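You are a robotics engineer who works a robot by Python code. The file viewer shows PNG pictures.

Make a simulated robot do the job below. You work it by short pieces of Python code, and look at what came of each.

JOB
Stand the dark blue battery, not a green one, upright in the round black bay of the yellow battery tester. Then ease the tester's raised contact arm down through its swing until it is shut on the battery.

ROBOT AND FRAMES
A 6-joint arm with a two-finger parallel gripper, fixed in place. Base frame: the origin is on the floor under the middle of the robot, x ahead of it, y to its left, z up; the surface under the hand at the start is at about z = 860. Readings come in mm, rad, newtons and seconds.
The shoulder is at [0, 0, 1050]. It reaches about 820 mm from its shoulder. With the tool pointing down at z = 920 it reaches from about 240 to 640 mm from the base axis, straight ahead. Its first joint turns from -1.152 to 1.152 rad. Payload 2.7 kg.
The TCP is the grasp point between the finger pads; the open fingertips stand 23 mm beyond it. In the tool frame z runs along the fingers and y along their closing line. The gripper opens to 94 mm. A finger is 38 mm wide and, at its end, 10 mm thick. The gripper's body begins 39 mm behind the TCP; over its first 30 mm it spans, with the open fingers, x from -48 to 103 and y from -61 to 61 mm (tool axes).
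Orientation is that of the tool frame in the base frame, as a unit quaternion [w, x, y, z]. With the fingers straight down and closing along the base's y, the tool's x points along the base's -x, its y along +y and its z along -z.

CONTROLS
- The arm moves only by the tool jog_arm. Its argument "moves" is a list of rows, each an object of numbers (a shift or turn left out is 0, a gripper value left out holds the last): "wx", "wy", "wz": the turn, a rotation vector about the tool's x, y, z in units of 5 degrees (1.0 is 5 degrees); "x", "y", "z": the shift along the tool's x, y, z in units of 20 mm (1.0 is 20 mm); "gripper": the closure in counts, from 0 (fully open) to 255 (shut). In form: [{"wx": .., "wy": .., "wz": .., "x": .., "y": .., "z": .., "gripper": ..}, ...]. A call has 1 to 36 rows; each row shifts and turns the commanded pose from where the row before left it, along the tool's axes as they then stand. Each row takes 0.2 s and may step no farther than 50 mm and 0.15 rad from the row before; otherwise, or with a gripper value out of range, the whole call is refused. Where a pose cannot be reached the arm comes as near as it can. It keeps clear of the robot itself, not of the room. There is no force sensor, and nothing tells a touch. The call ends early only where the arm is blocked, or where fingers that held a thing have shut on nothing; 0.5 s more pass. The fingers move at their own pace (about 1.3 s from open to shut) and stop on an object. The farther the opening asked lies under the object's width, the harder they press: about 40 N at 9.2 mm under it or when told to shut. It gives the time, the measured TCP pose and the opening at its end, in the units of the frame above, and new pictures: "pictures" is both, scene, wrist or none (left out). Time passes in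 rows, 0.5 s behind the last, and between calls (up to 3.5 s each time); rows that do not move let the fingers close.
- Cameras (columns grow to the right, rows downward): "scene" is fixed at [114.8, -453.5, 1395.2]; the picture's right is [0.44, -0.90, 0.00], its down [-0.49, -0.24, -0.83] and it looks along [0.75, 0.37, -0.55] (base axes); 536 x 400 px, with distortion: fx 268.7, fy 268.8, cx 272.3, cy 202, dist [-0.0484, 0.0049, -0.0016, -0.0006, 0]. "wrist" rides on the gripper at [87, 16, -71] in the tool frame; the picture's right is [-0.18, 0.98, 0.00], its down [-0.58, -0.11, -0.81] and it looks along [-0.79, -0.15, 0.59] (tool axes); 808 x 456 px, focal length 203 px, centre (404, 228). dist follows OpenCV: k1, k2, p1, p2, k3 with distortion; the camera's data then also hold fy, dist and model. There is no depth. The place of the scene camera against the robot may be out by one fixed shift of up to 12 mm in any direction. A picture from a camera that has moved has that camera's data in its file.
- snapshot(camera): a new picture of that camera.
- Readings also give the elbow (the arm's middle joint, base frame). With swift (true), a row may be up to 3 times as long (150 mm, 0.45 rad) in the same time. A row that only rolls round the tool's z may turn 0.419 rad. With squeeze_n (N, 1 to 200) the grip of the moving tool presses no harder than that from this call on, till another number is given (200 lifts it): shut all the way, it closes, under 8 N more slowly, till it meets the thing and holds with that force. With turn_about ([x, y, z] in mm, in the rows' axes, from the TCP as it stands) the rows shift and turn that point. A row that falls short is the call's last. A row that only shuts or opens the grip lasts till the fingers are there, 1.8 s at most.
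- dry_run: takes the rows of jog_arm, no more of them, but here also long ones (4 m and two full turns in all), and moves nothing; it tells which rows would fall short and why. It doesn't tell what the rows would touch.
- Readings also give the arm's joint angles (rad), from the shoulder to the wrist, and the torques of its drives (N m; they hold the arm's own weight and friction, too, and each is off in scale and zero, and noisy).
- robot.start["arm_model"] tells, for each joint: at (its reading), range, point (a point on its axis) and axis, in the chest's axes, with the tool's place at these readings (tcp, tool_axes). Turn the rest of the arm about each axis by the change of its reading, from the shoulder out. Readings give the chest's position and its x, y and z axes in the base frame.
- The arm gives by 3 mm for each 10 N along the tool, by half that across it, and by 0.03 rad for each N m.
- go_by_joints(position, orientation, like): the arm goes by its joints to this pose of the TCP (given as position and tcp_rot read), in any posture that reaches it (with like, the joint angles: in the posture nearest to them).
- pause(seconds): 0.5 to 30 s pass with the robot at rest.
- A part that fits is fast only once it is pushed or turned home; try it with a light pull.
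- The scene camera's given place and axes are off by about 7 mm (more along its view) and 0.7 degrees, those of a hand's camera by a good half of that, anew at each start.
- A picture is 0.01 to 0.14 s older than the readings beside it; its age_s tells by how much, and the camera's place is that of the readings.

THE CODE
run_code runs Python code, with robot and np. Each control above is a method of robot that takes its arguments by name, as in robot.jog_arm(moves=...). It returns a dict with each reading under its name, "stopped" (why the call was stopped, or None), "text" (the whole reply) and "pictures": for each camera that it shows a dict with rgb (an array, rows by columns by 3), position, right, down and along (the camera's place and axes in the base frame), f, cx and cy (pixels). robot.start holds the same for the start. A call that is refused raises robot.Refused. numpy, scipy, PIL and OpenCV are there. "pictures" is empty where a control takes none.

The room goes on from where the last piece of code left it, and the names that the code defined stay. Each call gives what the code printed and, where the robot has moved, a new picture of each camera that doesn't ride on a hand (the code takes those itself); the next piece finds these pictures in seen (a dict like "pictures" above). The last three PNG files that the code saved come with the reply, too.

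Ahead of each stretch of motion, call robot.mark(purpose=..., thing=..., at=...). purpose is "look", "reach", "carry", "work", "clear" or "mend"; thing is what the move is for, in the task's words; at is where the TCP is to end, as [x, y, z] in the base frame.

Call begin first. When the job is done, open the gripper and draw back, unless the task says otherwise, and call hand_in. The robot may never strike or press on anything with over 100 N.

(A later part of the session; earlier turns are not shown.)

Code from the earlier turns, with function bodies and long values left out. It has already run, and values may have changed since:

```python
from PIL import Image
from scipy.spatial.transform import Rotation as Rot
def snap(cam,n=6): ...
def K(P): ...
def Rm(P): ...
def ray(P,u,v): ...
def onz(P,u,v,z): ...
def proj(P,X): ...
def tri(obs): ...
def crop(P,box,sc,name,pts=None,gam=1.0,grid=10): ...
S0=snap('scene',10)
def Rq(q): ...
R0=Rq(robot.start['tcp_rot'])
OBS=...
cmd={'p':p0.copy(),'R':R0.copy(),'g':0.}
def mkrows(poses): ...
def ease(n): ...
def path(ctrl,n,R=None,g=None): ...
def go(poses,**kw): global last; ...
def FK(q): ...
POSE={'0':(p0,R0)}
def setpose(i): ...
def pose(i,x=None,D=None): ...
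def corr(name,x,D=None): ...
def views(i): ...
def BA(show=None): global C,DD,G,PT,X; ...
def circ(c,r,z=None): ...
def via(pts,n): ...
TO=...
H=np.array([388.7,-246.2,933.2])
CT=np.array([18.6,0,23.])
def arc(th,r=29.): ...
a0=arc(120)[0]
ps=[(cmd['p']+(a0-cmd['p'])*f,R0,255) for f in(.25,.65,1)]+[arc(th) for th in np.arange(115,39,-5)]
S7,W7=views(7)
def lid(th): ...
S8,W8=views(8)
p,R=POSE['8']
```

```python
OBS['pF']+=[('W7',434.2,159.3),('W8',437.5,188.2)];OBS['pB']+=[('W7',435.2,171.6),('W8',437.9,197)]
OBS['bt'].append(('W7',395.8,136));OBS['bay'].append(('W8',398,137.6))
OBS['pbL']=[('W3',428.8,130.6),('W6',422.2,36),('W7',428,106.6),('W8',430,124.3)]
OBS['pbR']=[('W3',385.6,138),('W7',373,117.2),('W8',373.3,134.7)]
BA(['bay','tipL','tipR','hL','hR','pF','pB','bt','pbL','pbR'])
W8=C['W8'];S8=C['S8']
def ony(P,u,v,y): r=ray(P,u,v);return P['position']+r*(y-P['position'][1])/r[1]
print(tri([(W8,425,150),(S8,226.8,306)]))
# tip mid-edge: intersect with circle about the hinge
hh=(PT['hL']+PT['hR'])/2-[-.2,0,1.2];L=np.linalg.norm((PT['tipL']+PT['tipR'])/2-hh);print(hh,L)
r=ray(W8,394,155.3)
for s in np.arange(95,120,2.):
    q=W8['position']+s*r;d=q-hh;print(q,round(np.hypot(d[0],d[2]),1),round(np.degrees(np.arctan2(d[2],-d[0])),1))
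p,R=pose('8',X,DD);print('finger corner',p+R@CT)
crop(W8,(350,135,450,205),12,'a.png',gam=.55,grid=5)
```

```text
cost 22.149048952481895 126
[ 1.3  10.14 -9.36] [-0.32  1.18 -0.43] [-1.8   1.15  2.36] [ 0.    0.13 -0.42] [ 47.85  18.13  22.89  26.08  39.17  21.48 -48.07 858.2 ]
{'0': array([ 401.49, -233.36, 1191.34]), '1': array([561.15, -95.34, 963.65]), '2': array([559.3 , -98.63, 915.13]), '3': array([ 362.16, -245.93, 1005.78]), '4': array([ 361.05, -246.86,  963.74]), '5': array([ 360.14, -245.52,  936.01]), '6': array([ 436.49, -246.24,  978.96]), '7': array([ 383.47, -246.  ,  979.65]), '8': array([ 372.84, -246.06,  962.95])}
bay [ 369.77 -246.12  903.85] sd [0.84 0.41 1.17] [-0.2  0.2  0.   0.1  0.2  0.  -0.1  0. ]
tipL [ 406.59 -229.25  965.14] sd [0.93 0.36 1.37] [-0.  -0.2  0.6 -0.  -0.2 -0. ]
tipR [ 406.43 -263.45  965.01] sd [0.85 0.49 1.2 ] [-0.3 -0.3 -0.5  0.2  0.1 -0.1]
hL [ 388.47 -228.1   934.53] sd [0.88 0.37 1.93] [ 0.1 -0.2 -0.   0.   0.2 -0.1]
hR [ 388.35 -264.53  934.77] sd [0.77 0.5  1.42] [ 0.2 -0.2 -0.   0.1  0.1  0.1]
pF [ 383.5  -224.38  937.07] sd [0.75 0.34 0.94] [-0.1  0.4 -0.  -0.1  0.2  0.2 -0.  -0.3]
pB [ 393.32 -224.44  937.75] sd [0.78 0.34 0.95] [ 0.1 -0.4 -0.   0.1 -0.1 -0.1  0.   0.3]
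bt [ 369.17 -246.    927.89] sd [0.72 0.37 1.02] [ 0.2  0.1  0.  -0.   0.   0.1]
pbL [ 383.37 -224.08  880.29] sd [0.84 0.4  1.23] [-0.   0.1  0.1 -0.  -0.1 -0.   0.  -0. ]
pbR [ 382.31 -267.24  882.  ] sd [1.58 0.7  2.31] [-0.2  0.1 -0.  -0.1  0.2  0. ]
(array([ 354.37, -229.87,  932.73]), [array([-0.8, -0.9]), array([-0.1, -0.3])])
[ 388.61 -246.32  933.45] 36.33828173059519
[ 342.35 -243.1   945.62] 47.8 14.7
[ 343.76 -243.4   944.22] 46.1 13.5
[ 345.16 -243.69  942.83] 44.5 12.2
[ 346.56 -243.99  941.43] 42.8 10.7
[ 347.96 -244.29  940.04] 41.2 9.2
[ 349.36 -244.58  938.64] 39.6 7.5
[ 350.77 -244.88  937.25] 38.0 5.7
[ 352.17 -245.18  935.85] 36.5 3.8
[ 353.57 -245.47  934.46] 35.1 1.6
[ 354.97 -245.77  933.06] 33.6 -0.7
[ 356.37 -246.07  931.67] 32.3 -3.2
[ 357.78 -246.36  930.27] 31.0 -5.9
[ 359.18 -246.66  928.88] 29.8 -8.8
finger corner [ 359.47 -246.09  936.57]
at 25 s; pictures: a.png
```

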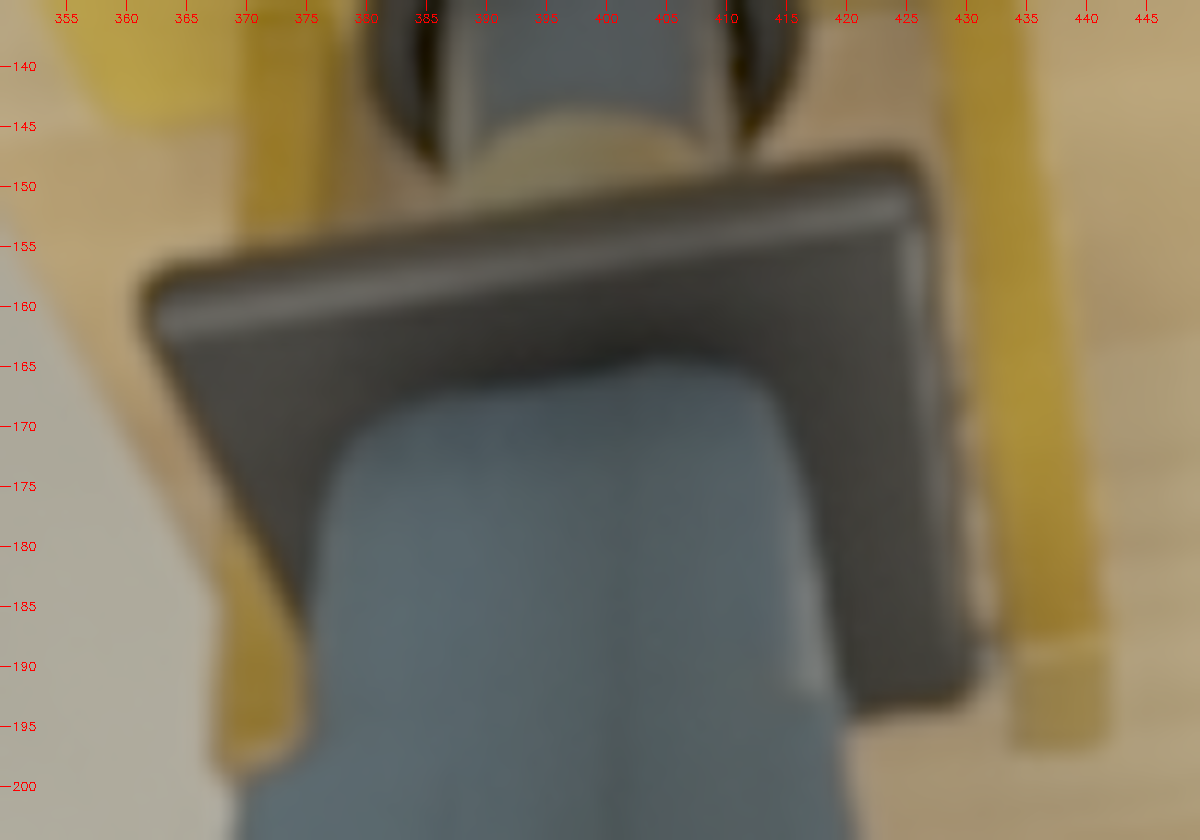

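```python
from scipy.ndimage import map_coordinates
def edge(P,a,b,w=2.5,n=25):
    a=np.array(a,float);b=np.array(b,float);d=(b-a)/np.linalg.norm(b-a);nn=np.array([-d[1],d[0]]);g=P['rgb'].mean(2);out=[]
    s=np.arange(-w,w+.01,.1)
    for f in np.linspace(0,1,n):
        c=a+(b-a)*f;q=c+s[:,None]*nn;v=map_coordinates(g,[q[:,1],q[:,0]],order=3);out.append(c+nn*s[np.argmax(np.abs(np.gradient(v)))])
    return np.array(out)
def plane(P,e): return np.linalg.svd(np.array([ray(P,*q) for q in e]))[2][-1]
def ang(nv,ax=np.array([0,1,0.])):
    d=np.cross(nv,ax);return np.degrees(np.arctan(d[2]/-d[0]))
eL=edge(W8,(363,164),(374,185));eR=edge(W8,(427.3,154),(430.5,182),1.5);eT=edge(W8,(366,156.3),(421,147.3))
nL,nR,nT=[plane(W8,e) for e in(eL,eR,eT)];ax=np.cross(nT,[0,0,1]);ax/=np.linalg.norm(ax);d=np.cross(nL,nR)
print(ax,ang(nL),ang(nL,ax),np.degrees(np.arctan(d[2]/-d[0])))
W6=C['W6'];e6=edge(W6,(350.3,115),(353.2,158));print('open',180+ang(plane(W6,e6)))
W7=C['W7']
# tip mid-line in three positions, from the arm's width
for P,a,b_ in((W6,(353.3,162.5),(426.7,152)),(W7,(359.2,164.7),(427.2,154.3)),(W8,(361.2,160),(427,150))):
    print([ (ony(P,*a,-246.3-hw)).round(1) for hw in(17.3,)], np.linalg.lstsq(np.c_[ray(P,*b_),-ray(P,*a)],[0,34.8,0],rcond=None)[0][0]*ray(P,*b_)+P['position'])
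```

```text
[ 0.01 -1.    0.  ] 0.2684865994294311 -0.6799253456330875 0.621556760837039
open 122.42374847263437
[array([ 405.5, -263.6,  965.2])] [ 406.14 -228.95  965.14]
[array([ 361.3, -263.6,  956.4])] [ 360.91 -228.55  957.07]
[array([ 354.5, -263.6,  933.1])] [ 354.07 -228.52  933.94]
at 25 s; pictures: none, as the robot has not moved
```

```python
tgt=[373,-225,1090]
robot.mark(purpose='clear',thing="tester's contact arm",at=tgt)
ps=path([[373,-246.2,1040],tgt],10,R=R0)
ps=[(p,R,255 if i<2 else max(0,255-45*(i-1))) for i,(p,R,g) in enumerate(ps)]
go(ps)
S9,W9=views(9)
crop(W9,(320,0,450,150),7,'a.png',proj(W9,lid(0)),gam=.6,grid=5)
crop(S9,(190,275,280,370),11,'b.png',proj(S9,lid(0)),gam=.6,grid=5)
Image.fromarray(np.r_[S0['rgb'][150:400,:330],S9['rgb'][150:400,:330]].astype(np.uint8)).resize((990,1500),Image.BICUBIC).save('c.png')
```

```text
None
time: 26.9
position: [372.1, -224.7, 1090.8]
tcp_rot: [0.003, 0.0, 1.0, -0.001]
grip_width: 93.8
joint angles: [0.429, 0.302, 0.0, 1.623, 0.002, 1.213, -0.429]
joint torques: [0.55, -10.03, -0.12, -6.04, -0.58, 0.13, 0.04]
elbow: [109.3, -51.5, 1346.9]
joints allow a turn about the tool's z of: [3.316, -2.443]
chest position: [-0.3, -1.0, 1050.8]
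chest axes: [[1.0, 0.0, 0.0], [0.0, 1.0, 0.0], [0.0, 0.0, 1.0]]
cmd [ 373. -225. 1090.]
est [[372.1, -224.7, 1090.8], [372.74212176383105, -223.92122790162287, 1091.2481423880913], [373.38986829257465, -223.82314970371723, 1090.597157243221]] cmd [ 373. -225. 1090.]
at 27 s; pictures: scene, a.png, b.png, c.png
```

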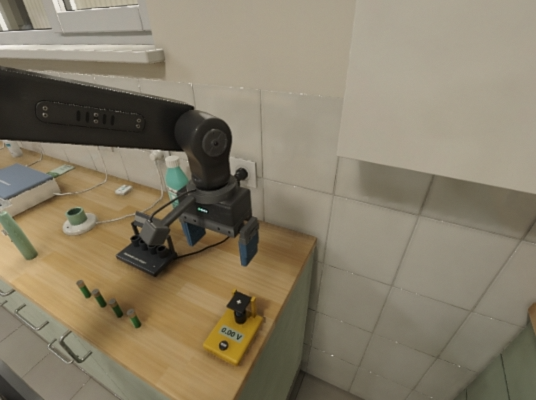

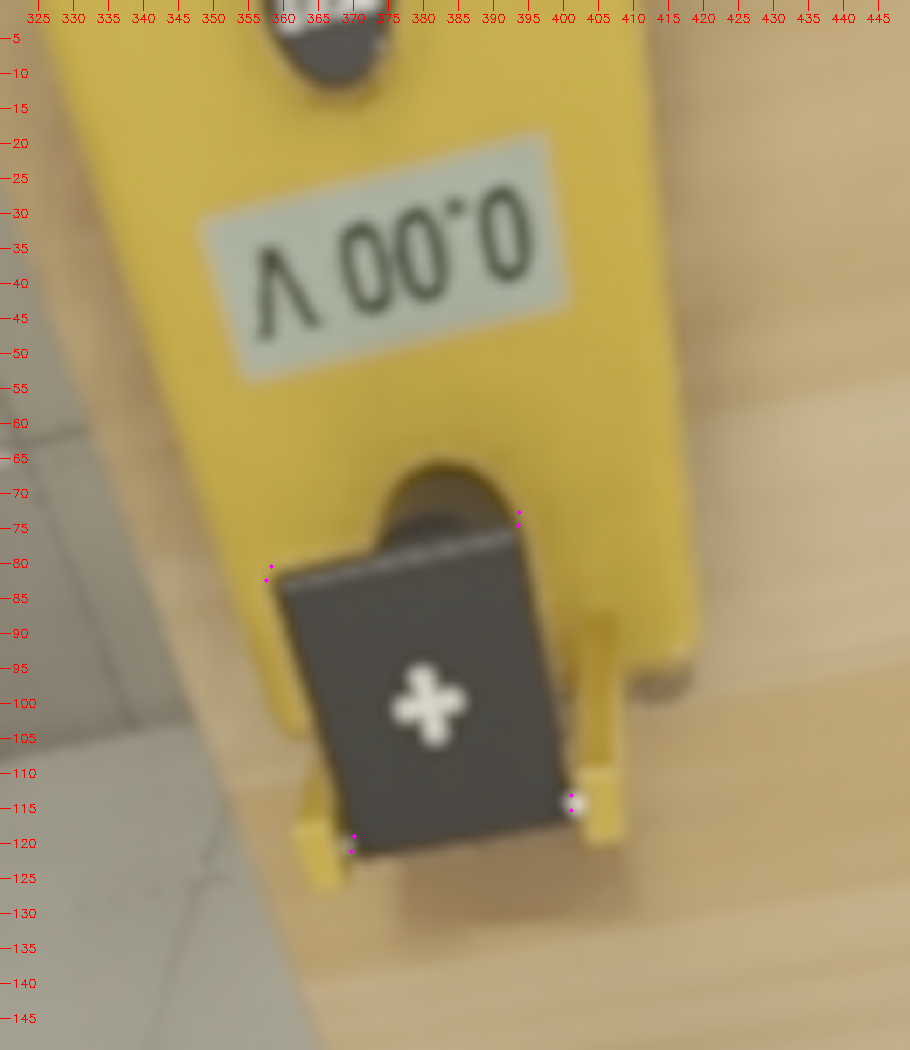

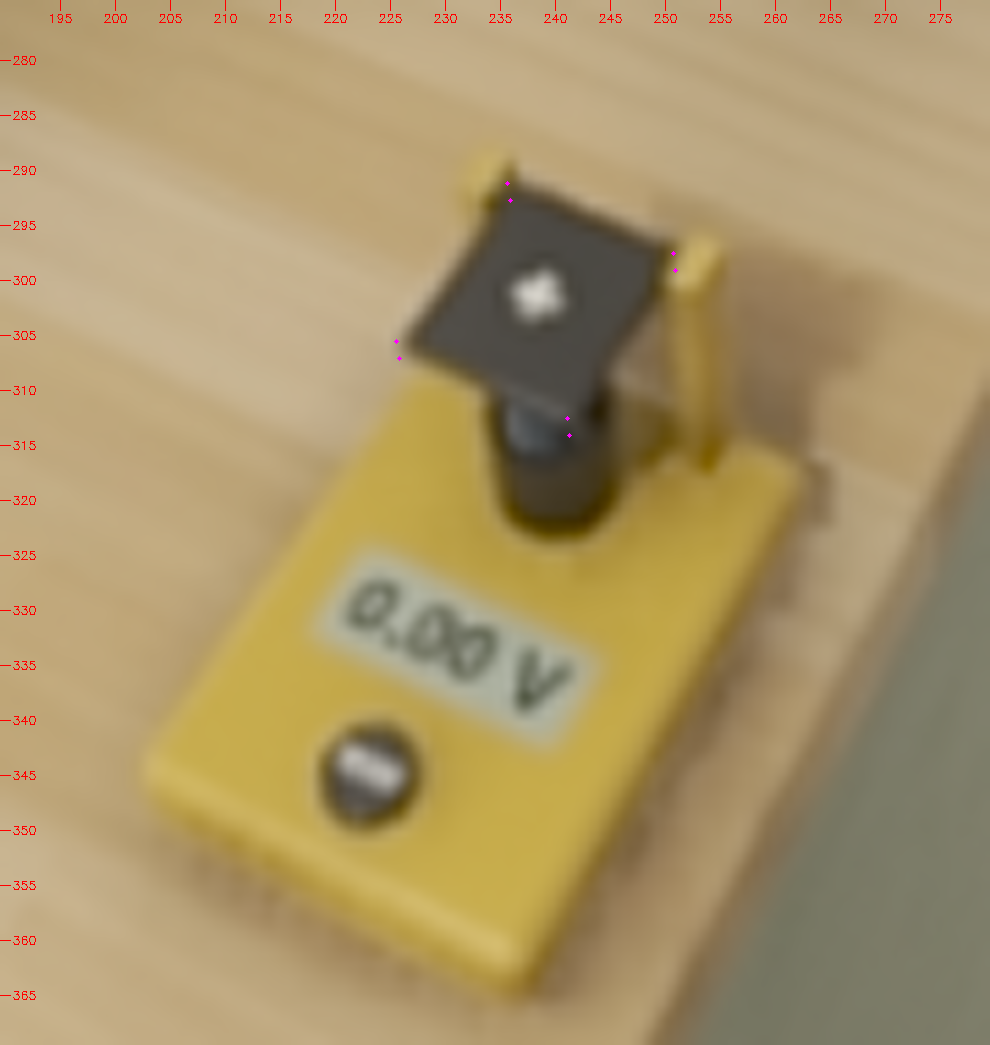

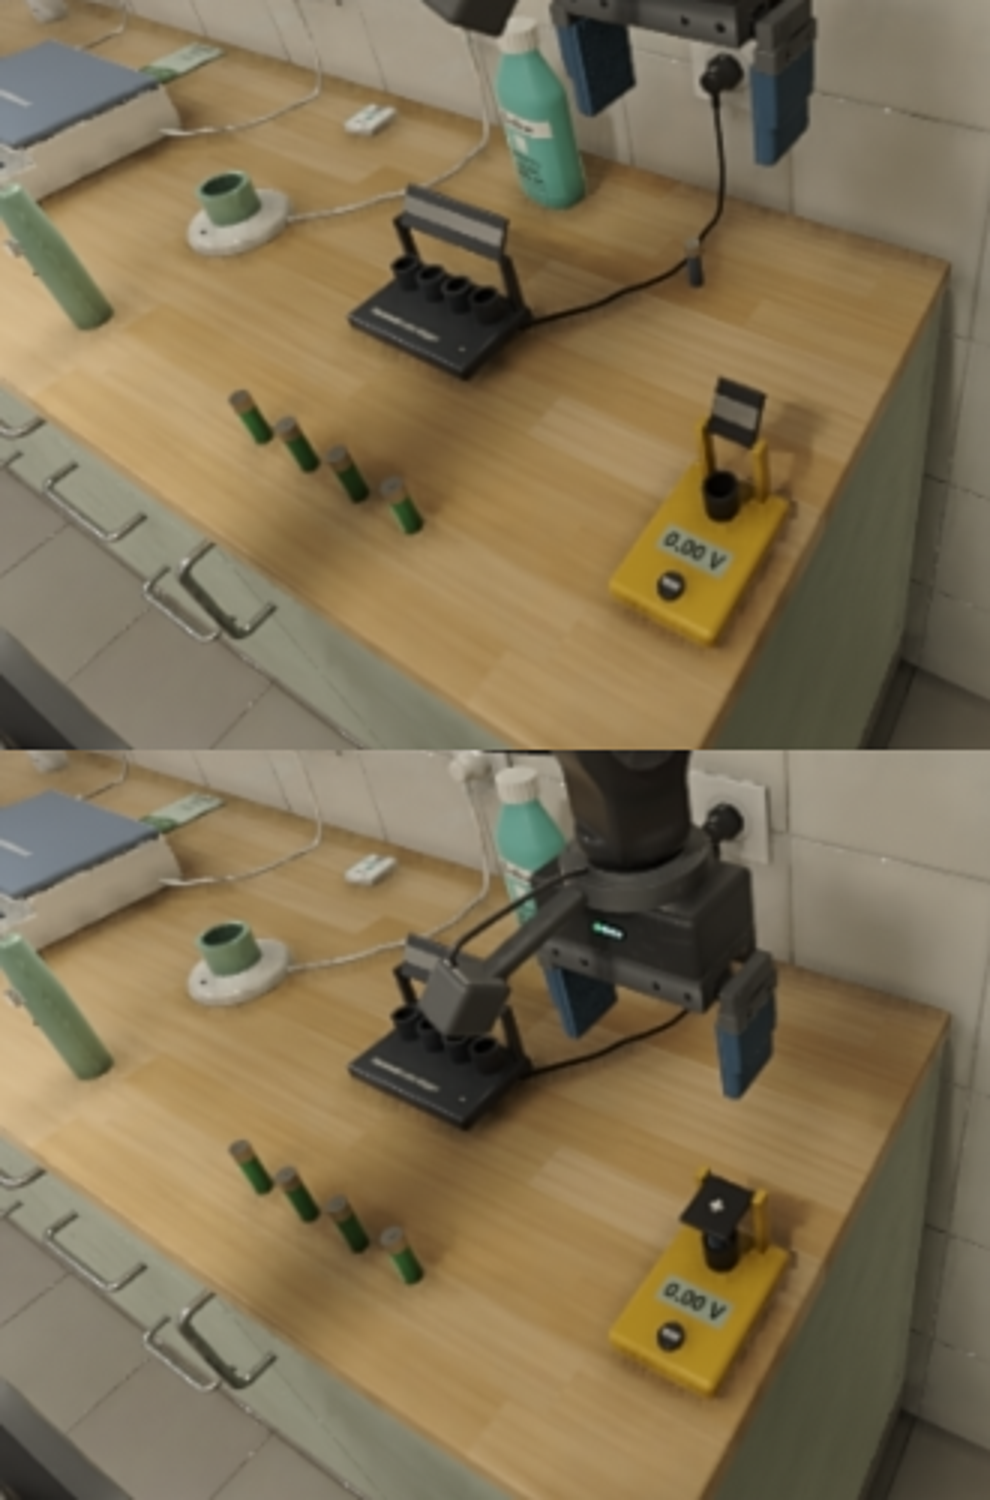

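Request:
hand_in()

```text
Handed in.
```

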